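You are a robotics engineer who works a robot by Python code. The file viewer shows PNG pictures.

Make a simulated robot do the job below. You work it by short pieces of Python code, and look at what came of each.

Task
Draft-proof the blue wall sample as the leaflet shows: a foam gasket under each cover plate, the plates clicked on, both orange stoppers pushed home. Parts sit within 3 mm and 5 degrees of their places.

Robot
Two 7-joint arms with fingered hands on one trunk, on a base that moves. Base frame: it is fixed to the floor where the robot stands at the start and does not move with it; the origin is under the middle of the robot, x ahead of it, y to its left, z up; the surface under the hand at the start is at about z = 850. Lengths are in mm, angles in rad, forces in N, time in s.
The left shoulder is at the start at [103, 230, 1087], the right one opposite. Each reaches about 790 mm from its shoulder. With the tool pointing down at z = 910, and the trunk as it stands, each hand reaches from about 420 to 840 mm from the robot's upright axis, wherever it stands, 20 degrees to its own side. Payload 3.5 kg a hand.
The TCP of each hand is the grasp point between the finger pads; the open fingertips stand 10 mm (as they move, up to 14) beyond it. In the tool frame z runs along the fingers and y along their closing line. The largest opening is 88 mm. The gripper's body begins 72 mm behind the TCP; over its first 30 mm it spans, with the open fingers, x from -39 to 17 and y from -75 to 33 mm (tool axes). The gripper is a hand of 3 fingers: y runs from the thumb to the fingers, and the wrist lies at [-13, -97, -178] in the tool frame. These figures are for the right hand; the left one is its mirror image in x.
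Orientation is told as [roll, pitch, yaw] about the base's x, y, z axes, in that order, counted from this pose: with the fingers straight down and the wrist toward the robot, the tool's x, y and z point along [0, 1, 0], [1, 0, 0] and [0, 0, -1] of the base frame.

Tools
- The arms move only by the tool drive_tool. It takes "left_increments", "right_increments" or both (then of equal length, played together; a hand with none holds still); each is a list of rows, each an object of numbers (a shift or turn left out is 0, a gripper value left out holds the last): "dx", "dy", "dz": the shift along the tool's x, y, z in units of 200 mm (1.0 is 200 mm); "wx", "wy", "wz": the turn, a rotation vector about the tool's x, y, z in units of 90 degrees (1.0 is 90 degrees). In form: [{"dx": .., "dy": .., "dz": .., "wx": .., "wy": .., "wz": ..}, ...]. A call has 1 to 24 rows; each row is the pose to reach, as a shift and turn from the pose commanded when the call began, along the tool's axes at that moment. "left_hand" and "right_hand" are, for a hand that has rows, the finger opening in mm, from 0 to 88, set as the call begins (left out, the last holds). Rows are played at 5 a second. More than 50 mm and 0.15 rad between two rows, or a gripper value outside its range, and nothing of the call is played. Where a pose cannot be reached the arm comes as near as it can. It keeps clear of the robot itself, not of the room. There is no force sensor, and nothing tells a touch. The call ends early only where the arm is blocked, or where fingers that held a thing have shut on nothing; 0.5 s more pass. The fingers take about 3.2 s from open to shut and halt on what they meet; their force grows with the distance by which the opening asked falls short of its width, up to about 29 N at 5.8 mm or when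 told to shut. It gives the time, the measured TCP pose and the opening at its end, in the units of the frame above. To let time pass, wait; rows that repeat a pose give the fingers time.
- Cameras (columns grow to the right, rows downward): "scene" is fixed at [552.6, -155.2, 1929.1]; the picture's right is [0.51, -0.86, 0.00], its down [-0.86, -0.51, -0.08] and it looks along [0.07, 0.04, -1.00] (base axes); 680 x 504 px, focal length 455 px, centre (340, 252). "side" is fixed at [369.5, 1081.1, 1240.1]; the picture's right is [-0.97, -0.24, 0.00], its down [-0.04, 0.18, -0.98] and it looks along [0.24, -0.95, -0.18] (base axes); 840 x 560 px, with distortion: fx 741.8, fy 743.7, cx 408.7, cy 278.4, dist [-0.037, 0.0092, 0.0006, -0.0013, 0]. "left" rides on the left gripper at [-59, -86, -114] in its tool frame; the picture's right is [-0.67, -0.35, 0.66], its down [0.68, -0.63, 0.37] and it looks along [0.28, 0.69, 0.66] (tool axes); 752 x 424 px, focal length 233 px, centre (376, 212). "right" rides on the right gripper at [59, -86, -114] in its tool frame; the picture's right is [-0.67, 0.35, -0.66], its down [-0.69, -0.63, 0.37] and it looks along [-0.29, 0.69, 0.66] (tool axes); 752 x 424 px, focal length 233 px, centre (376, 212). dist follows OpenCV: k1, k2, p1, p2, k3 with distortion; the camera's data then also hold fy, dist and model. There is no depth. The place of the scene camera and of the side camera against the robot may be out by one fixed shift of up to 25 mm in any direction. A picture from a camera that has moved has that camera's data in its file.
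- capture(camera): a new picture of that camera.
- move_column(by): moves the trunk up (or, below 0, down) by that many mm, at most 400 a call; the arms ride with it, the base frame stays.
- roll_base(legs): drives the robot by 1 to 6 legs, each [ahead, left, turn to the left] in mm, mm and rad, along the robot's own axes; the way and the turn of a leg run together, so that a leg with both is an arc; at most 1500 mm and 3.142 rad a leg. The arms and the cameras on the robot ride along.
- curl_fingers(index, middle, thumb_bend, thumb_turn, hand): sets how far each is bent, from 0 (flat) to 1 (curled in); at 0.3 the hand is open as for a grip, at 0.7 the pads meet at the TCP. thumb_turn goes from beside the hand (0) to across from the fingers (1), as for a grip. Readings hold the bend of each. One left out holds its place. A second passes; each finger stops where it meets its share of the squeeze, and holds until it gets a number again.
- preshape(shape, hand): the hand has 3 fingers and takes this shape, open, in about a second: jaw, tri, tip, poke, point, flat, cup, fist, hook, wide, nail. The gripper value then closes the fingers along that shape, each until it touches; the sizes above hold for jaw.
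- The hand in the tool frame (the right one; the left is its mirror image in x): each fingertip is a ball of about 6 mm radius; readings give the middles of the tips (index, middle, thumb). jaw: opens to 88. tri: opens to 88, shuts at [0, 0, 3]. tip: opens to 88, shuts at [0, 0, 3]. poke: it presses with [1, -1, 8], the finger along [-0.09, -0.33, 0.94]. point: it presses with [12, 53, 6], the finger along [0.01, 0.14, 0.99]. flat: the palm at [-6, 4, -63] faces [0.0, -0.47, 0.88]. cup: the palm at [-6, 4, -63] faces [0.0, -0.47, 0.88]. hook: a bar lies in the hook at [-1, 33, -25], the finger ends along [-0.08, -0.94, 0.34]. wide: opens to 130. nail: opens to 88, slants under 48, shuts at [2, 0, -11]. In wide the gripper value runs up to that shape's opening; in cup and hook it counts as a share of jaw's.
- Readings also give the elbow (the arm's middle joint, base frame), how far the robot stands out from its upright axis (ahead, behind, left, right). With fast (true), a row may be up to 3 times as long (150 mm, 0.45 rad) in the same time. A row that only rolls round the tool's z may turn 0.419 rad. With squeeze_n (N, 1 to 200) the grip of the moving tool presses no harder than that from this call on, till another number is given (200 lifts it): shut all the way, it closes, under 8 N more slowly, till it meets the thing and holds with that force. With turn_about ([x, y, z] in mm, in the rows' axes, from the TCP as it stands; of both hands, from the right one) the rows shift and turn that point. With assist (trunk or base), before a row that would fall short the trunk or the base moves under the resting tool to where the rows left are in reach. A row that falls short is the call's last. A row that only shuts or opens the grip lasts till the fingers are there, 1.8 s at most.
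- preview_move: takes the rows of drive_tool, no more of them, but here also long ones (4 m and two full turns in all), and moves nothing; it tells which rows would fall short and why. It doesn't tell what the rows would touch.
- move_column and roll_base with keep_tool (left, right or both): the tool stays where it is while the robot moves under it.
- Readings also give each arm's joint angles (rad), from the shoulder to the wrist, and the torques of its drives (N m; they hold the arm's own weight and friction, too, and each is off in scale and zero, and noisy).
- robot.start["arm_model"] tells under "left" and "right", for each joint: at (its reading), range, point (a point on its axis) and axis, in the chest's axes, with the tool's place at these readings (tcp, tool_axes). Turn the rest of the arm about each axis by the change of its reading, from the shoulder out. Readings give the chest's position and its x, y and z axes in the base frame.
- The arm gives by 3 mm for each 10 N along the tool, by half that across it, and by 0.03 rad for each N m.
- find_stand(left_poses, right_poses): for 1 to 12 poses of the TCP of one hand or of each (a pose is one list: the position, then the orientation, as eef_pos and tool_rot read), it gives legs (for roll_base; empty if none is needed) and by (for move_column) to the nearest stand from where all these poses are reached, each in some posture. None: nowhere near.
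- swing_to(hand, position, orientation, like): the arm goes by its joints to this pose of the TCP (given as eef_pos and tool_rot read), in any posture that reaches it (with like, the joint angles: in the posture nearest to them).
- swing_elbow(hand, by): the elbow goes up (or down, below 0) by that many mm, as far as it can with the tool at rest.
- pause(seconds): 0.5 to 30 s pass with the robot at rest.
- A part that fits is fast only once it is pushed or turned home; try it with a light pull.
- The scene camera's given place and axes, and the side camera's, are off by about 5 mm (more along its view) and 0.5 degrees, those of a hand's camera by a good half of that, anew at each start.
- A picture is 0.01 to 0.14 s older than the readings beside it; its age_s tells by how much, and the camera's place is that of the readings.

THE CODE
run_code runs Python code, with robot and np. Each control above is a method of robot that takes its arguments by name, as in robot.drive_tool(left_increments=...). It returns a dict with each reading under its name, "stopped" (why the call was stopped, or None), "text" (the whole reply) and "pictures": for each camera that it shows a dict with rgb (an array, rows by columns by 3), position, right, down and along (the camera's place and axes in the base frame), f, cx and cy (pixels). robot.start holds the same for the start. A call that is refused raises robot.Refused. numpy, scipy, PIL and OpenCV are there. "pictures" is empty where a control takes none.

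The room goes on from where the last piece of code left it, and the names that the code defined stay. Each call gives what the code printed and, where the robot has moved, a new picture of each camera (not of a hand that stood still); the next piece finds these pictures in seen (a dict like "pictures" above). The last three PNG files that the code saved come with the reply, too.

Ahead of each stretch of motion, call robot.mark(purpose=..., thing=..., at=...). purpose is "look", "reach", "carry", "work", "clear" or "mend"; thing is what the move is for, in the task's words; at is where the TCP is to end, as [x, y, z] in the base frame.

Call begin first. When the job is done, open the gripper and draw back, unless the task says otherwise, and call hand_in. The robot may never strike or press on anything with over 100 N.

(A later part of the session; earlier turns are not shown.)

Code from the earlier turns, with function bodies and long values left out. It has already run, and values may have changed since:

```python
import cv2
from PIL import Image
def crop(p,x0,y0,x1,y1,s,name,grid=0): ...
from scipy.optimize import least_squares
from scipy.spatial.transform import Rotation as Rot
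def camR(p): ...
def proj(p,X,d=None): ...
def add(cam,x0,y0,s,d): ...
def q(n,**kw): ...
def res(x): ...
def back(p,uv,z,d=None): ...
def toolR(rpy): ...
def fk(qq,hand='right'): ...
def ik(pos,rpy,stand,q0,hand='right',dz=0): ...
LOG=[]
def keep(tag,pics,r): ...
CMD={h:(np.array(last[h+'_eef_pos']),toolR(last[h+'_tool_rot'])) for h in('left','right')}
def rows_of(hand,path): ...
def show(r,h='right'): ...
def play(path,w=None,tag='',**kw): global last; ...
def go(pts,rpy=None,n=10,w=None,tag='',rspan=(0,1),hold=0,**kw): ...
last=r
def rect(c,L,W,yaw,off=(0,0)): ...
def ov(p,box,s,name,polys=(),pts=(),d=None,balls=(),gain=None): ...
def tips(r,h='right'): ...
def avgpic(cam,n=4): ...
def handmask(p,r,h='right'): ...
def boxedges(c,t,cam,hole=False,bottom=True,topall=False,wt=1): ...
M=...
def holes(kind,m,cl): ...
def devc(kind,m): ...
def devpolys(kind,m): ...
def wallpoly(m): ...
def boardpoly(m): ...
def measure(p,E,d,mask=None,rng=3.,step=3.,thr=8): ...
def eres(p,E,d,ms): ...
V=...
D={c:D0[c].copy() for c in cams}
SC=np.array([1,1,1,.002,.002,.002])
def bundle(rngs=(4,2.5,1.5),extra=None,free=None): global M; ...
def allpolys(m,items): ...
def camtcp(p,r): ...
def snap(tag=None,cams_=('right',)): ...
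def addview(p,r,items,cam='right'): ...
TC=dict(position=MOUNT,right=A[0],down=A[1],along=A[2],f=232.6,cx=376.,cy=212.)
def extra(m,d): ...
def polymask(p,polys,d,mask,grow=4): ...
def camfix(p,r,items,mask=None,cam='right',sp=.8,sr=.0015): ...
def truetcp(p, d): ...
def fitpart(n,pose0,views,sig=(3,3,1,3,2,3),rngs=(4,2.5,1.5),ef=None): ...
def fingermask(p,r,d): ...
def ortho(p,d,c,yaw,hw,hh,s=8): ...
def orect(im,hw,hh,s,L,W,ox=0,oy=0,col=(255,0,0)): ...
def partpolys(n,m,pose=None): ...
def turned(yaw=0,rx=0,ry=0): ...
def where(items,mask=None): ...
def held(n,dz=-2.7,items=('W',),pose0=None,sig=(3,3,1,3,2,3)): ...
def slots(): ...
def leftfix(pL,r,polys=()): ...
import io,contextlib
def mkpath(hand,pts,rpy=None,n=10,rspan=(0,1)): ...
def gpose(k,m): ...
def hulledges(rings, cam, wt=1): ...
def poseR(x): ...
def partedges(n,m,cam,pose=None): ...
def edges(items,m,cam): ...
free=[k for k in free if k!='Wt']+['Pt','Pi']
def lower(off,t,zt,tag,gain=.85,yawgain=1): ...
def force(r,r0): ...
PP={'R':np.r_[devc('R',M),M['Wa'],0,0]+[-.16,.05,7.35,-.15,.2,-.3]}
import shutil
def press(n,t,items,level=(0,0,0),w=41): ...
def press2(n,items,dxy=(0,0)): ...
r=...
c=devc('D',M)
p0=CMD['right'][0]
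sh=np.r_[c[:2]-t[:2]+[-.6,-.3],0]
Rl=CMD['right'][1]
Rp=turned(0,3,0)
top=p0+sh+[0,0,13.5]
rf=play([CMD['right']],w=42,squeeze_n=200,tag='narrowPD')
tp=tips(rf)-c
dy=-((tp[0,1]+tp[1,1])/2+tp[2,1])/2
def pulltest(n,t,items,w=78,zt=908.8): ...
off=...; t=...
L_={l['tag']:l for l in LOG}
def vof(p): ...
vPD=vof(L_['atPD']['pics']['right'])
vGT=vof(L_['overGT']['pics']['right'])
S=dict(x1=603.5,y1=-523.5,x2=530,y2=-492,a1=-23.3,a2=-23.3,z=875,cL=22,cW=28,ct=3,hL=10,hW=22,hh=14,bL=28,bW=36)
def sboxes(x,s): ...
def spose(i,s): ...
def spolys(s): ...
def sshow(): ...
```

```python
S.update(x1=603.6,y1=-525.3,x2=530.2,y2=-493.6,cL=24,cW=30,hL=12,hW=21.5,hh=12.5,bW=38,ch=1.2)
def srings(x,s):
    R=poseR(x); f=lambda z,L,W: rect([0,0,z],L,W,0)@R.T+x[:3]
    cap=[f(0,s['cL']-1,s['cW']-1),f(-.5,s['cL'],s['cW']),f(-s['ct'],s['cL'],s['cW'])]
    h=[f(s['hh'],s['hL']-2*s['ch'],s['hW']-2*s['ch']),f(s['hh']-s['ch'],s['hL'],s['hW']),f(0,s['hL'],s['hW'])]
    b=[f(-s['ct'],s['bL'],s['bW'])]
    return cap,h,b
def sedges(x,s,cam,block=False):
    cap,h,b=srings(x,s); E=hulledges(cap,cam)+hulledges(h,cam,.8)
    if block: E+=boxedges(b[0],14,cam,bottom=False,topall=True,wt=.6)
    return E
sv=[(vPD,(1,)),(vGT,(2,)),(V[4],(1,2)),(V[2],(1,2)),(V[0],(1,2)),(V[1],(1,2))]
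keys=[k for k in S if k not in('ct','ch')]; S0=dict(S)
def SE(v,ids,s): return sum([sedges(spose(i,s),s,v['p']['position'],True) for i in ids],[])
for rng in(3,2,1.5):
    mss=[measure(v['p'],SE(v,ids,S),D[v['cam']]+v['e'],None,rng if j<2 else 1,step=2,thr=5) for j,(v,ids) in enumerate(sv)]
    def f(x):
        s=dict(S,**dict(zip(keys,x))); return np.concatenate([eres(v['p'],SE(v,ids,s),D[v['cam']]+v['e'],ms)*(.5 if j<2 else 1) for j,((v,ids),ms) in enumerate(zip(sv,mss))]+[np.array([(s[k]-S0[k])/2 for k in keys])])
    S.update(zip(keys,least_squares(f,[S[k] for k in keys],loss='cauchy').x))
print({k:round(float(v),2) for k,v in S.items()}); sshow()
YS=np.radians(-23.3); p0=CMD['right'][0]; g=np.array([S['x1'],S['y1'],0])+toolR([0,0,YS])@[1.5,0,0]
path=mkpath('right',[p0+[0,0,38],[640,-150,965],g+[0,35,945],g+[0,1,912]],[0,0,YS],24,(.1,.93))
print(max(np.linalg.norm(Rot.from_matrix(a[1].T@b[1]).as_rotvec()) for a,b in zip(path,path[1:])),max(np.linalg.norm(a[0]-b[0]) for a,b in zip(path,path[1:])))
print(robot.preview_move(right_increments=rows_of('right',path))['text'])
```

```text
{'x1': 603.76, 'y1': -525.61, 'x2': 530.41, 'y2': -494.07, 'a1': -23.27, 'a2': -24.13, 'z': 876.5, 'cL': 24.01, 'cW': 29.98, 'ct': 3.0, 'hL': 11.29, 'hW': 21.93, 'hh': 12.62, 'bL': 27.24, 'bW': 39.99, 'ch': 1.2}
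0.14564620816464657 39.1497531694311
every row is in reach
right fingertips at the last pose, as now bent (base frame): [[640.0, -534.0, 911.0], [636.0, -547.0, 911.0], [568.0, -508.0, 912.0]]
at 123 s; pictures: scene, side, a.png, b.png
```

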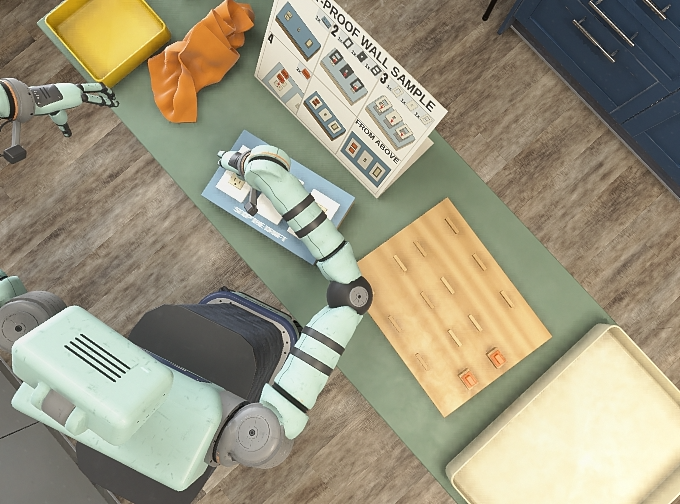

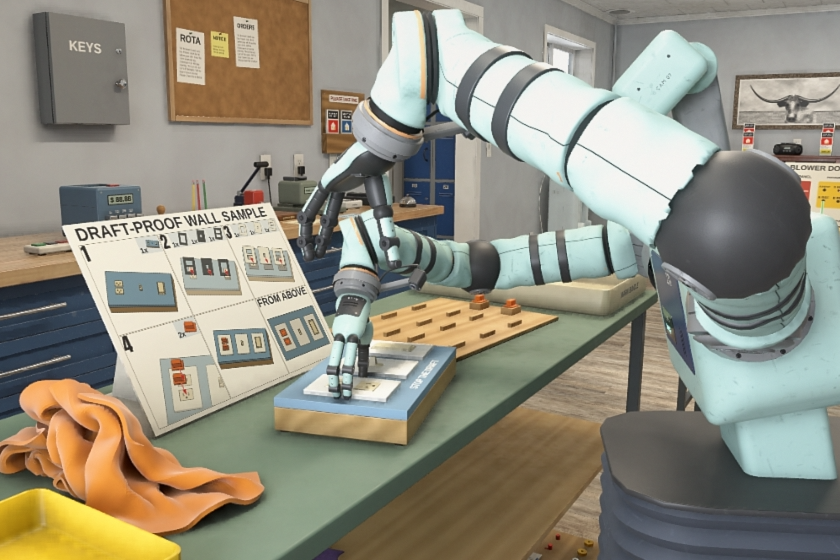

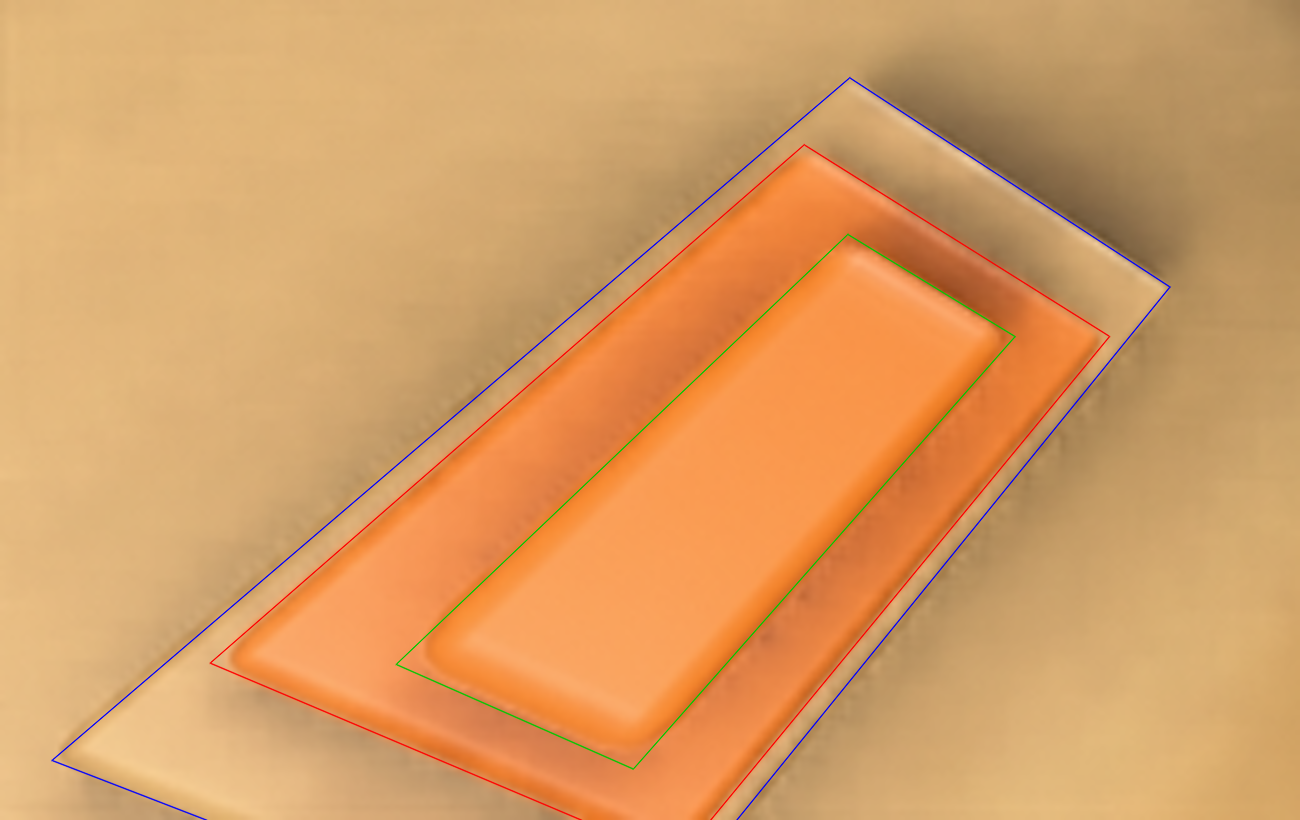

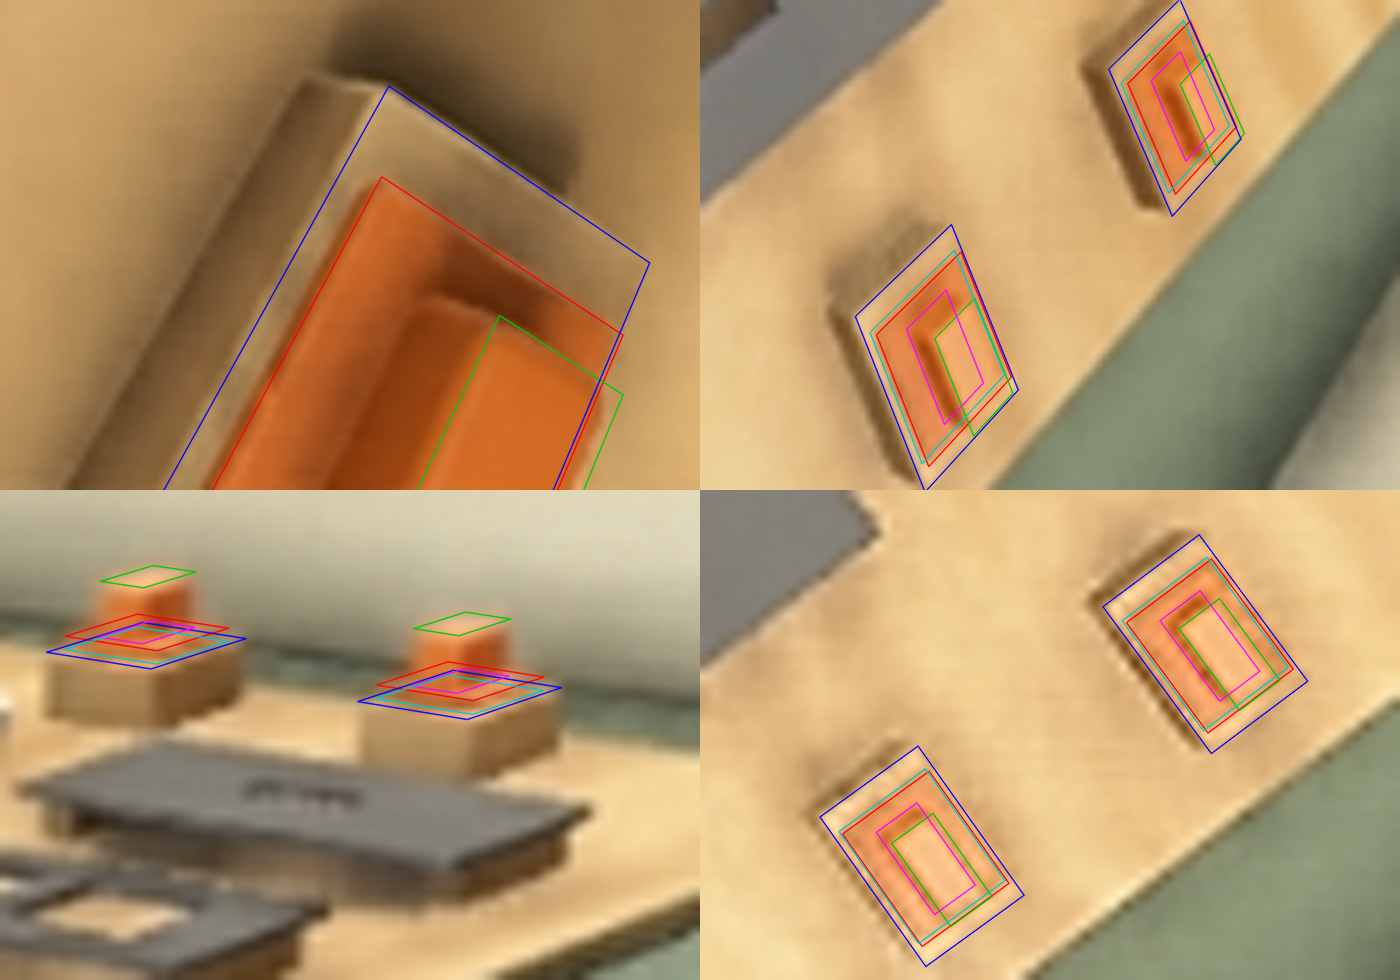

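```python
robot.mark(purpose='clear',thing='cover plate for the outlet',at=[664,180,940])
p0,Rc=CMD['right']
r=play([(p0,Rc),(p0,Rc),(p0+[0,0,4],Rc),(p0+[0,0,14],Rc),(p0+[0,-3,30],Rc)],w=78,tag='clearPD')
robot.mark(purpose='reach',thing='orange stopper',at=[float(g[0]),float(g[1]),887])
path=mkpath('right',[[658,90,960],[635,-180,965],g+[2,35,945],g+[0,1,908]],[0,0,YS],23,(.02,.95))
pv=robot.preview_move(right_increments=rows_of('right',path)); assert 'every row' in pv['text'],pv['text']
r=play(path,w=28,squeeze_n=200,tag='overS1')
p=snap(cams_=('right','left','side','scene')); t,T,d=where(['B'])
ov(p,(270,210,410,350),8,'a.png',spolys(S)[:3],d=d,balls=[(a,6) for a in t+np.array(r['right_fingertips'])@T.T])
crop(LOG[-1]['pics']['side'],270,325,470,425,7,'b.png')
```

```text
t 125.6 stop None pos [664.6, 178.8, 940.0] cmd [664.38 177.28 939.17] rot [0.002, 0.002, 1.553] w 76.1 tips [[4.8, 44.8, 3.2], [-8.9, 45.3, 2.8], [-1.6, -46.4, 1.5]]
   q [1.585, 0.522, -0.864, 1.417, 1.991, -1.529, 0.126] tau [19.01, 2.16, 7.86, 0.71, 0.23, 0.15, -0.04] elbow [552.8, -168.3, 1033.8] chest [172.1, 71.2, 1066.0]
t 130.7 stop None pos [604.8, -525.0, 909.6] cmd [ 604.36 -523.24  908.  ] rot [0.002, -0.001, -0.409] w 28.1 tips [[4.7, 19.0, 3.1], [-8.6, 19.6, 3.0], [0.1, -21.2, 2.1]]
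   q [0.702, 2.227, -1.066, 1.717, 2.03, -0.487, 0.541] tau [3.94, 8.87, 6.49, -2.32, -0.14, 0.18, 0.02] elbow [261.3, -420.2, 1218.3] chest [171.8, 68.1, 1067.5]
camTCP [ 605.24 -524.67  911.07]
true tcp [ 604.75 -524.58  910.61] cmd [ 604.36 -523.24  908.  ] rpy [  0.1    0.02 -23.49]
at 131 s; pictures: scene, right, side, a.png, b.png
```

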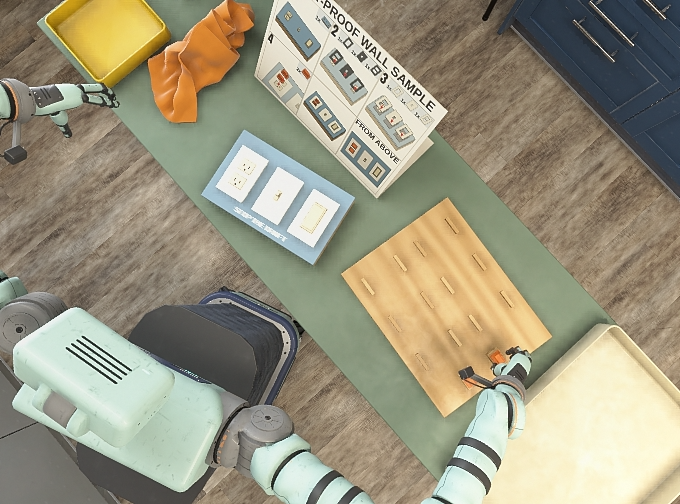

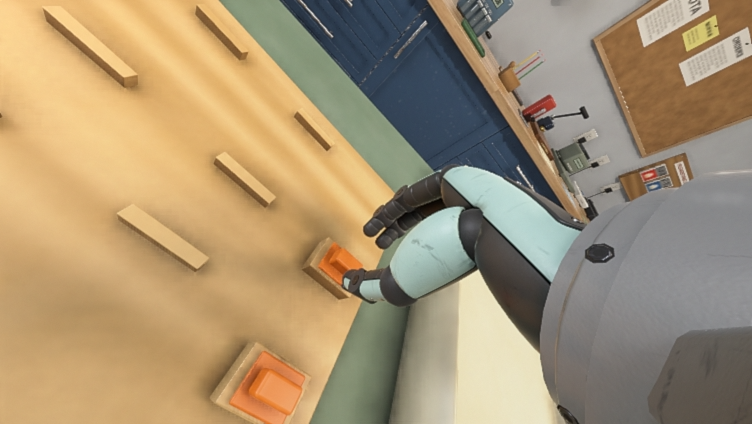

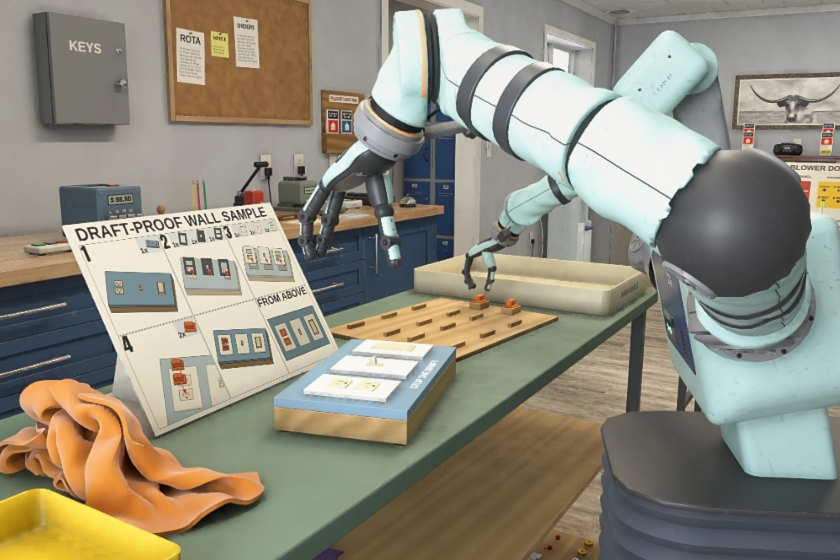

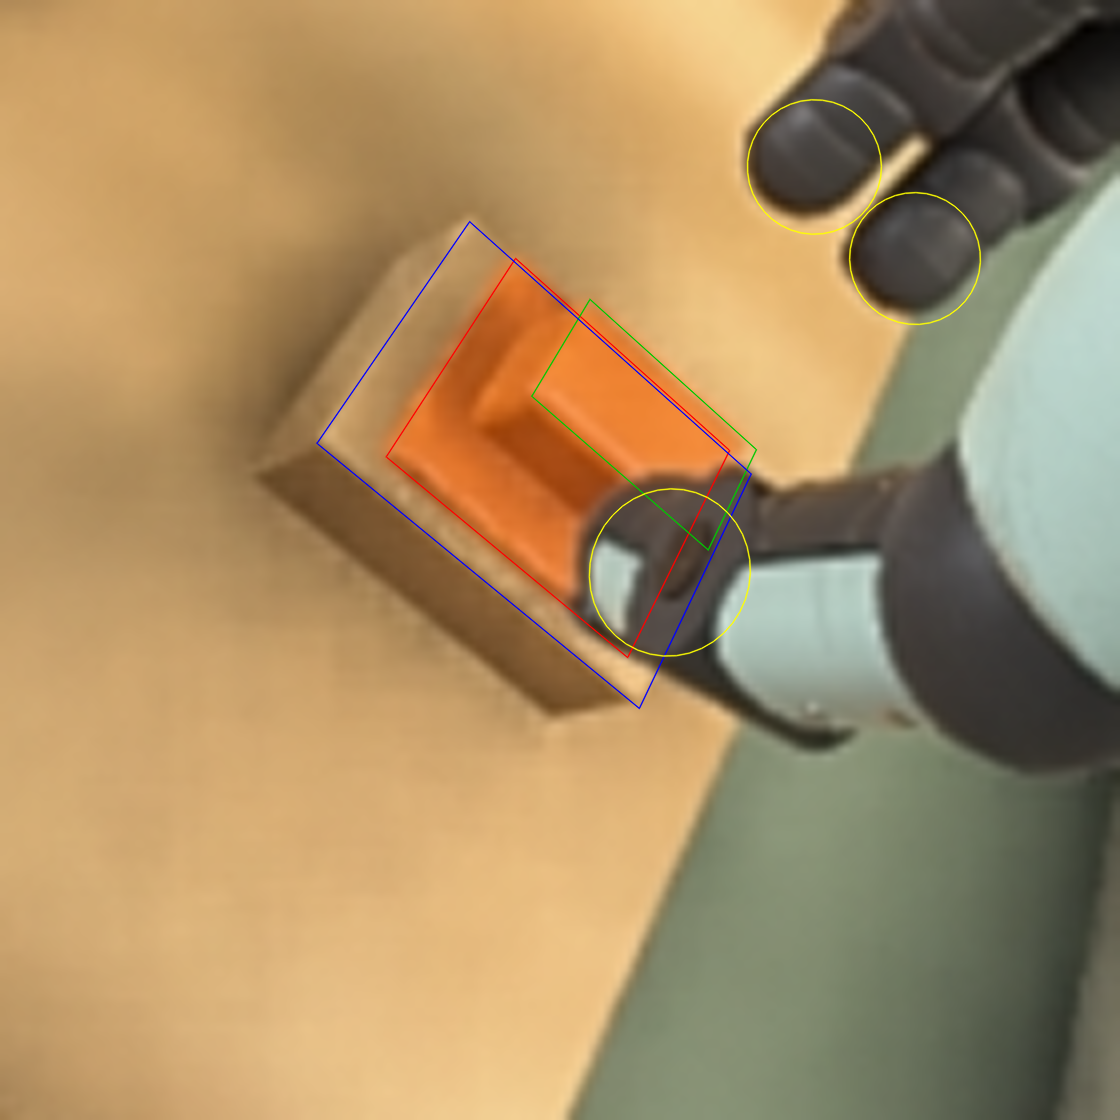

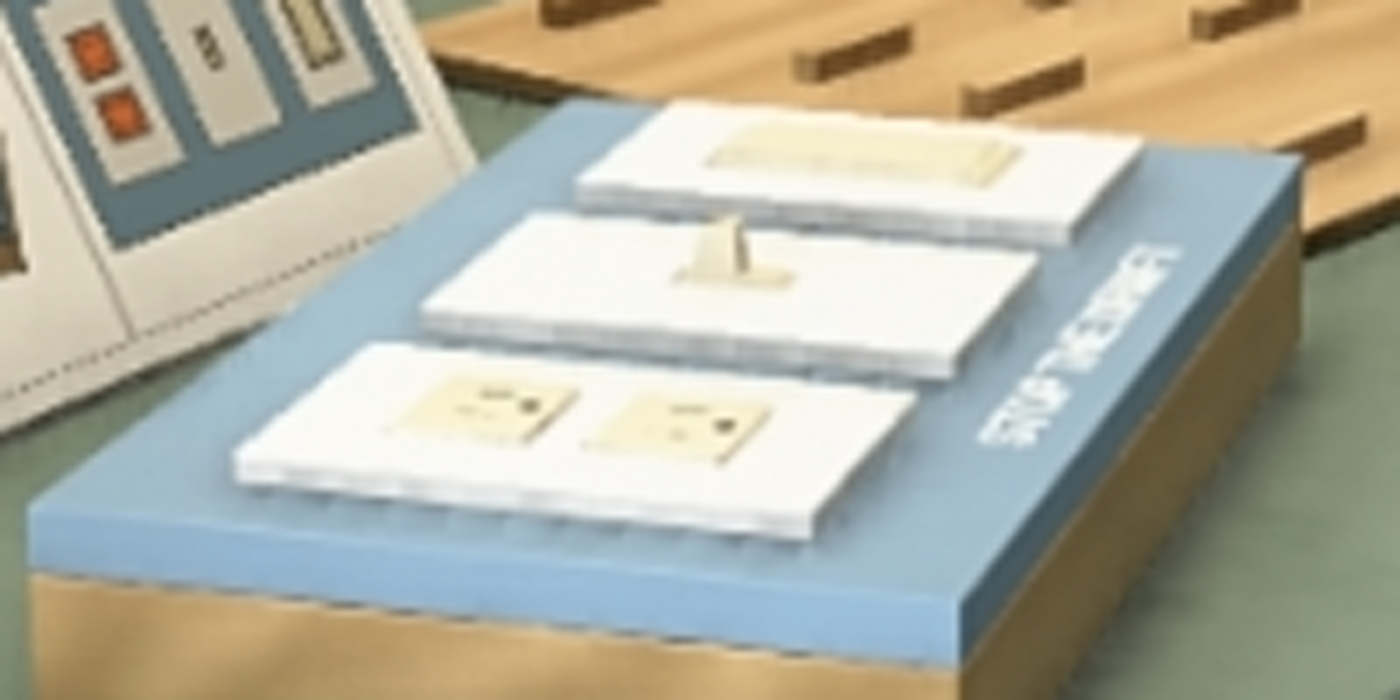

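```python
def handmask2(p,r):
    m=np.zeros(p['rgb'].shape[:2],np.uint8)
    cv2.fillPoly(m,[np.array([(384,266),(395,236),(440,200),(436,162),(480,160),(585,222),(640,185),(752,162),(752,424),(535,424),(530,335),(476,282),(420,308),(390,312)],np.int32)],1)
    u=proj(TC,np.array(r['right_fingertips']),D['right'])
    for t_,b,wd in[(u[0],(445,183),22),(u[1],(445,197),22),(u[2],(398,286),31)]:
        cv2.line(m,tuple(int(round(a)) for a in t_),b,1,wd)
    return m
vS1=dict(cam='right',p=p,e=d-D['right'],mask=handmask2(p,last),items=['B'])
sv=[(vS1,(1,2)),(vPD,(1,)),(vGT,(2,)),(V[4],(1,2)),(V[2],(1,2)),(V[0],(1,2)),(V[1],(1,2))]
def sfit(nclose=3):
    global S
    keys=[k for k in S if k not in('ch',)]; S0=dict(S); es=np.zeros((len(sv),3))
    for rng in(2,1.5,1.2):
        mss=[measure(v['p'],SE(v,ids,S),D[v['cam']]+v['e']+np.r_[es[j],0,0,0],v['mask'] if j<nclose else None,rng if j<nclose else 1,step=1.5,thr=5) for j,(v,ids) in enumerate(sv)]
        def f(x):
            s=dict(S,**dict(zip(keys,x))); e=x[len(keys):].reshape(-1,3)
            return np.concatenate([eres(v['p'],SE(v,ids,s),D[v['cam']]+v['e']+np.r_[e[j],0,0,0],ms)*(1 if j<nclose else .5) for j,((v,ids),ms) in enumerate(zip(sv,mss))]+[np.array([(s[k]-S0[k])/1.5 for k in keys]),(e/np.array([.4]*nclose+[1.]*(len(sv)-nclose))[:,None]).ravel()])
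        x=least_squares(f,np.r_[[S[k] for k in keys],es.ravel()],loss='cauchy').x; S.update(zip(keys,x)); es=x[len(keys):].reshape(-1,3)
    print({k:round(float(v),2) for k,v in S.items()},es[:nclose]); return es,mss
es,mss=sfit(); d=d+np.r_[es[0],0,0,0]; t,T=truetcp(p,d)
ov(p,(200,330,320,424),10,'b.png',[srings(spose(2,S),S)[i][j] for i,j in((0,1),(1,1),(2,0),(1,2))],mss[0][:,2:4],d=d)
tgt=np.array([S['x1'],S['y1'],S['z']+11.2])+T@[1.5,.6,0]; print(t,tgt)
r=go([CMD['right'][0]+tgt-t],n=4,tag='atS1')
def sfix(ids=(1,2)):
    p=LOG[-1]['pics']['right']; hm=handmask2(p,last); E=edges(['B'],M,p['position'])+sum([sedges(spose(i,S),S,p['position'],True) for i in ids],[]); e=np.zeros(6)
    for rng in(2.5,1.5):
        ms=measure(p,E,D['right']+e,hm,rng,step=2,thr=5); e=least_squares(lambda x:np.r_[eres(p,E,D['right']+x*SC,ms),x*SC/np.array([.8]*3+[.0015]*3)],e/SC,loss='cauchy').x*SC
    return (*truetcp(p,D['right']+e),D['right']+e)
p=snap(); t,T,d=sfix(); print(T.T@(t-tgt))
ov(p,(300,200,420,320),8,'a.png',spolys(S)[:3],d=d)
```

```text
{'x1': 604.1, 'y1': -525.72, 'x2': 530.33, 'y2': -493.98, 'a1': -23.27, 'a2': -23.08, 'z': 878.66, 'cL': 23.63, 'cW': 29.45, 'ct': 5.19, 'hL': 11.96, 'hW': 22.19, 'hh': 9.83, 'bL': 27.25, 'bW': 40.13, 'ch': 1.2} [[-0.13  0.27 -0.14]
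 [ 0.48  0.08 -0.11]
 [-0.22 -0.04  0.25]]
[ 604.44 -524.5   910.52] [ 605.25 -524.58  889.86]
t 132.6 stop None pos [604.5, -525.4, 888.9] cmd [ 605.17 -523.32  887.34] rot [0.001, -0.001, -0.409] w 28.1 tips [[4.7, 19.0, 3.1], [-8.6, 19.6, 3.0], [0.1, -21.2, 2.1]]
   q [0.66, 2.196, -1.065, 1.721, 1.948, -0.435, 0.592] tau [5.19, 8.39, 5.81, -2.58, 0.04, 0.19, -0.05] elbow [270.0, -424.3, 1213.2] chest [171.8, 68.2, 1067.5]
camTCP [ 604.39 -524.78  891.13]
[ 0.34 -0.53 -0.99]
at 133 s; pictures: scene, right, side, b.png, a.png
```

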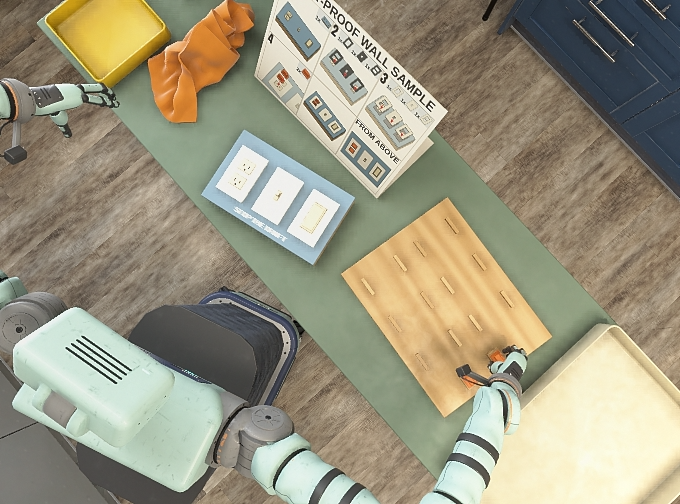

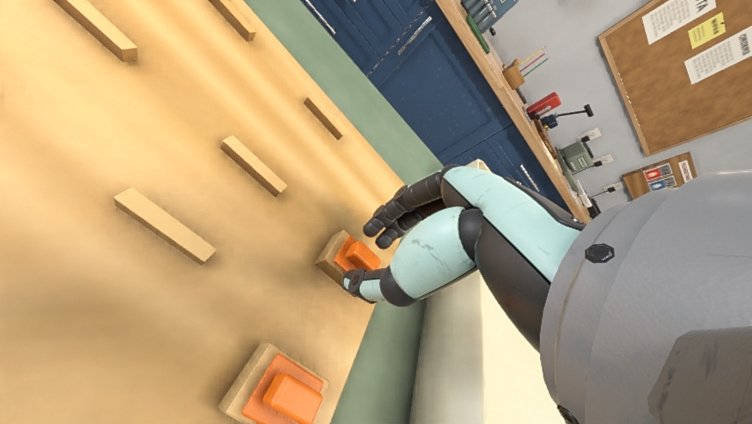

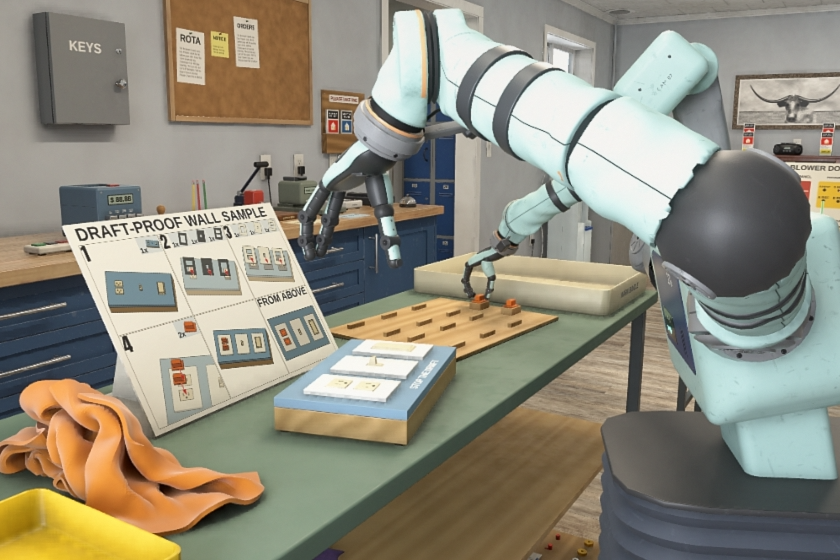

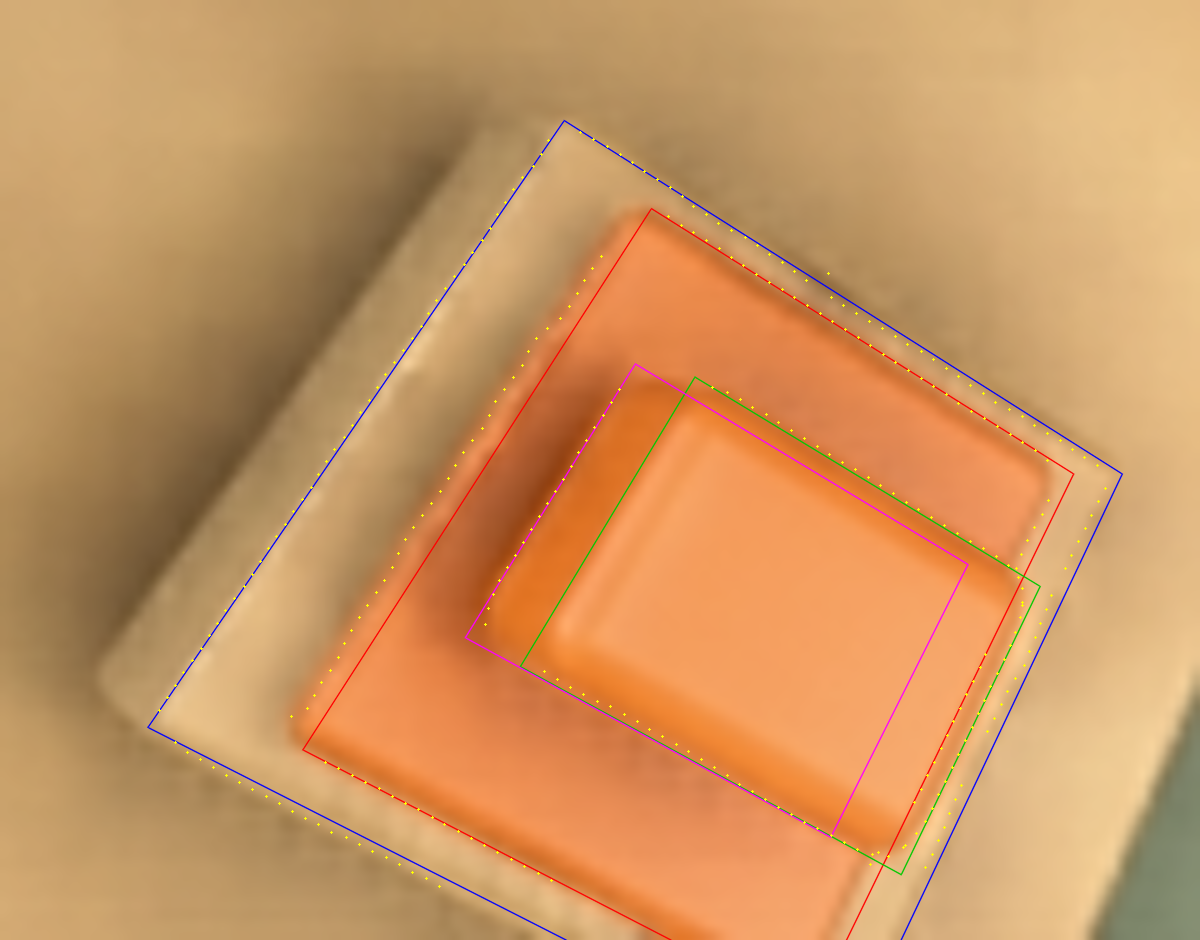

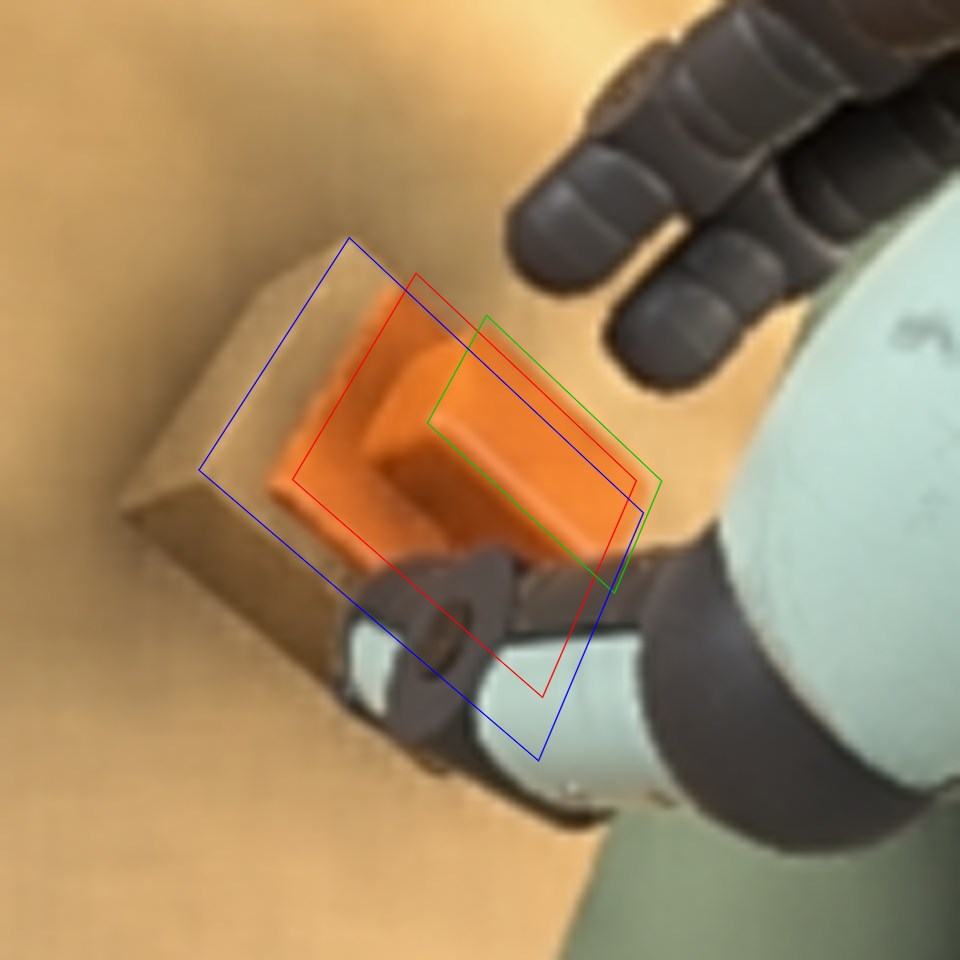

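```python
vS2=dict(cam='right',p=p,e=d-D['right'],mask=handmask2(p,last),items=['B'])
sv=[(vS2,(1,2))]+sv
S.update(z=876.5,ct=3,hh=12,cL=24,cW=30,hL=12,hW=22,bL=28,bW=40)
def sfit(nclose=4,fixed=('ch','ct')):
    global S
    keys=[k for k in S if k not in fixed]; S0=dict(S); es=np.zeros((len(sv),3))
    for rng in(2,1.5,1.2):
        mss=[measure(v['p'],SE(v,ids,S),D[v['cam']]+v['e']+np.r_[es[j],0,0,0],v['mask'] if j<nclose else None,rng if j<nclose else 1,step=1.5,thr=5) for j,(v,ids) in enumerate(sv)]
        def f(x):
            s=dict(S,**dict(zip(keys,x))); e=x[len(keys):].reshape(-1,3)
            return np.concatenate([eres(v['p'],SE(v,ids,s),D[v['cam']]+v['e']+np.r_[e[j],0,0,0],ms)*(1 if j<nclose else .5) for j,((v,ids),ms) in enumerate(zip(sv,mss))]+[np.array([(s[k]-S0[k])/.7 for k in keys]),(e/np.array([.4]*nclose+[1.]*(len(sv)-nclose))[:,None]).ravel()])
        x=least_squares(f,np.r_[[S[k] for k in keys],es.ravel()],loss='cauchy').x; S.update(zip(keys,x)); es=x[len(keys):].reshape(-1,3)
    print({k:round(float(v),2) for k,v in S.items()},es[:nclose]); return es,mss
es,mss=sfit(); d=d+np.r_[es[0],0,0,0]; t,T=truetcp(p,d)
tgt=np.array([S['x1'],S['y1'],S['z']+11.0])+T@[1.5,.4,0]; print(t,tgt)
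r=play([(CMD['right'][0]+tgt-t,CMD['right'][1])],tag='atS1b'); rf=r
r=play([CMD['right']],w=0,squeeze_n=20,tag='gripS1'); print(force(r,rf))
p=snap(); t,T,d=sfix((2,)); print(t)
ov(p,(300,200,420,320),8,'a.png',spolys(S)[:3],d=d)
```

```text
{'x1': 604.05, 'y1': -525.85, 'x2': 530.43, 'y2': -494.02, 'a1': -23.38, 'a2': -23.2, 'z': 877.05, 'cL': 23.85, 'cW': 29.71, 'ct': 3.0, 'hL': 11.8, 'hW': 21.82, 'hh': 11.72, 'bL': 26.73, 'bW': 39.95, 'ch': 1.2} [[-0.06 -0.02  0.07]
 [-0.17  0.11 -0.19]
 [-0.03  0.43  0.27]
 [ 0.01 -0.56 -0.62]]
[ 604.95 -524.04  890.77] [ 605.02 -524.63  888.05]
t 133.0 stop None pos [605.6, -525.4, 886.0] cmd [ 605.24 -523.91  884.62] rot [0.002, -0.001, -0.409] w 28.1 tips [[4.7, 19.0, 3.1], [-8.6, 19.6, 3.0], [0.1, -21.2, 2.1]]
   q [0.654, 2.19, -1.066, 1.721, 1.936, -0.426, 0.599] tau [4.36, 8.7, 6.02, -2.32, -0.08, 0.14, -0.02] elbow [272.6, -423.9, 1211.2] chest [171.8, 68.1, 1067.4]
t 134.8 stop None pos [605.5, -525.5, 886.2] cmd [ 605.24 -523.91  884.62] rot [0.002, -0.001, -0.409] w 9.2 tips [[5.5, 8.6, 3.1], [-8.9, 10.2, 2.9], [1.1, -9.9, 1.6]]
   q [0.654, 2.192, -1.066, 1.721, 1.936, -0.426, 0.597] tau [4.65, 8.48, 6.09, -2.45, -0.02, 0.14, -0.02] elbow [272.6, -423.9, 1211.2] chest [171.8, 68.2, 1067.4]
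[-0.12  0.   -0.03]
camTCP [ 605.54 -525.77  887.27]
[ 605.59 -524.73  887.57]
at 135 s; pictures: scene, right, side, a.png
```

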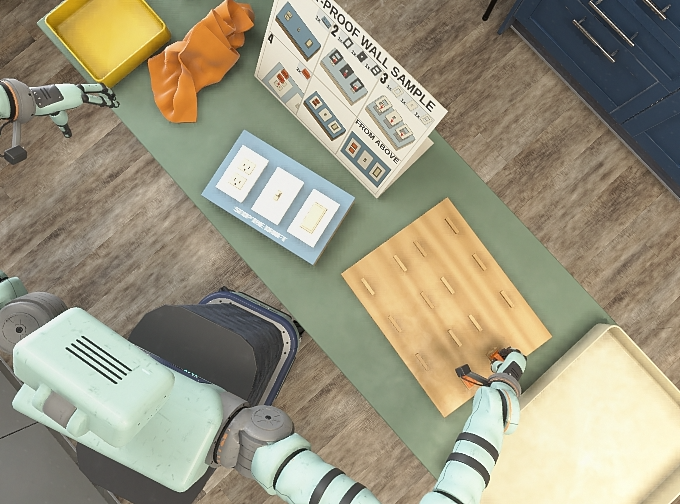

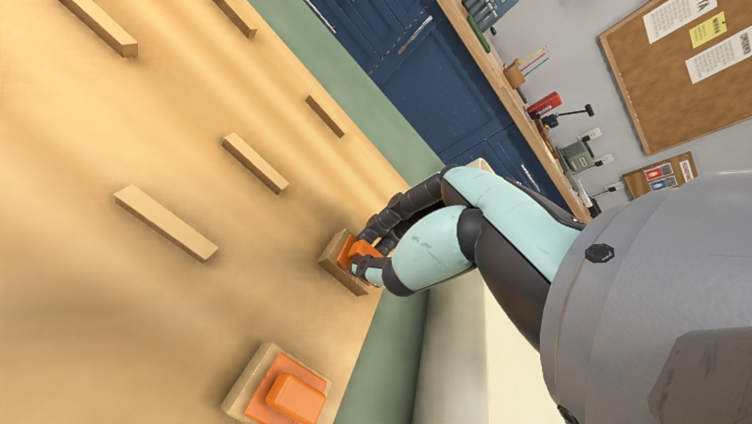

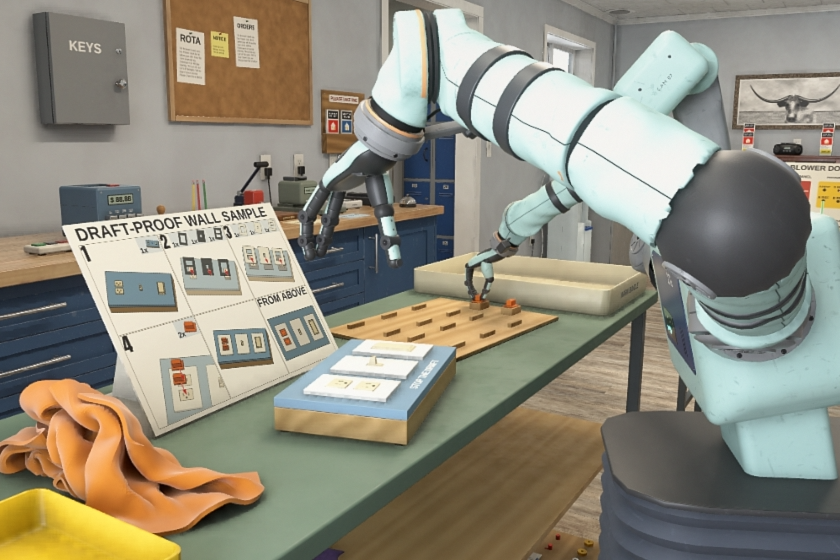

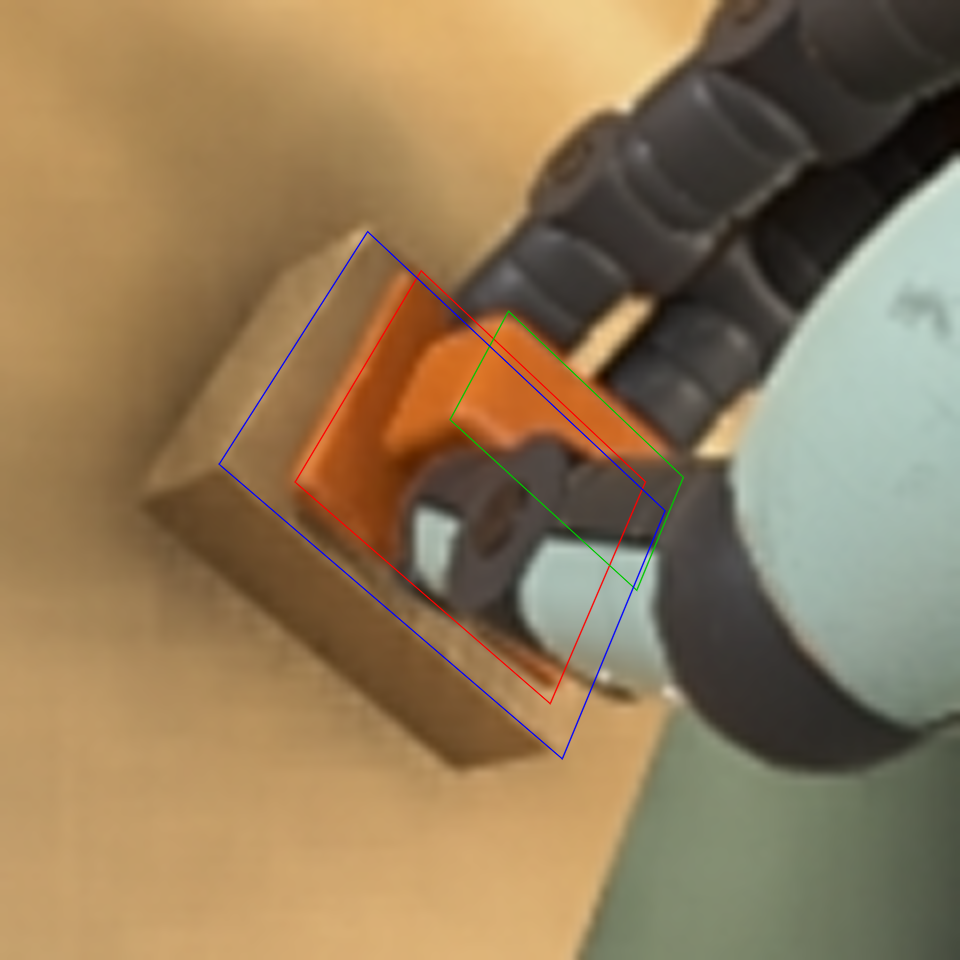

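```python
def sock(i): return rect(devc('D',M)+[0,0,9],0,0,np.radians(M['Wa']),(19.5*(1 if i==1 else -1),0))[0]
c=sock(1); print(c)
robot.mark(purpose='carry',thing='orange stopper',at=[float(c[0]),float(c[1]),920])
p0,Rc=CMD['right']
r=play([(p0+[0,0,z],Rc) for z in(4,10,18,28)],tag='liftS1'); print(force(r,rf))
p=snap(cams_=('right','side')); t,T,d=sfix((2,)); print(t)
ov(p,(300,200,420,320),8,'a.png')
ov(LOG[-1]['pics']['side'],(450,260,520,320),14,'b.png')
```

```text
[684.1  179.95 906.54]
t 136.0 stop None pos [605.7, -524.2, 915.3] cmd [ 605.24 -523.91  912.62] rot [0.001, -0.001, -0.409] w 8.3 tips [[3.7, 8.2, 3.1], [-9.4, 8.9, 2.1], [1.1, -9.9, 1.6]]
   q [0.703, 2.234, -1.059, 1.721, 2.039, -0.499, 0.541] tau [4.97, 8.61, 6.06, -2.78, 0.01, 0.11, -0.06] elbow [264.3, -418.9, 1221.9] chest [171.7, 68.3, 1067.5]
[ 0.25  0.23 -0.67]
camTCP [ 605.09 -522.88  914.83]
[ 604.41 -523.17  915.24]
at 136 s; pictures: scene, right, side, a.png, b.png
```

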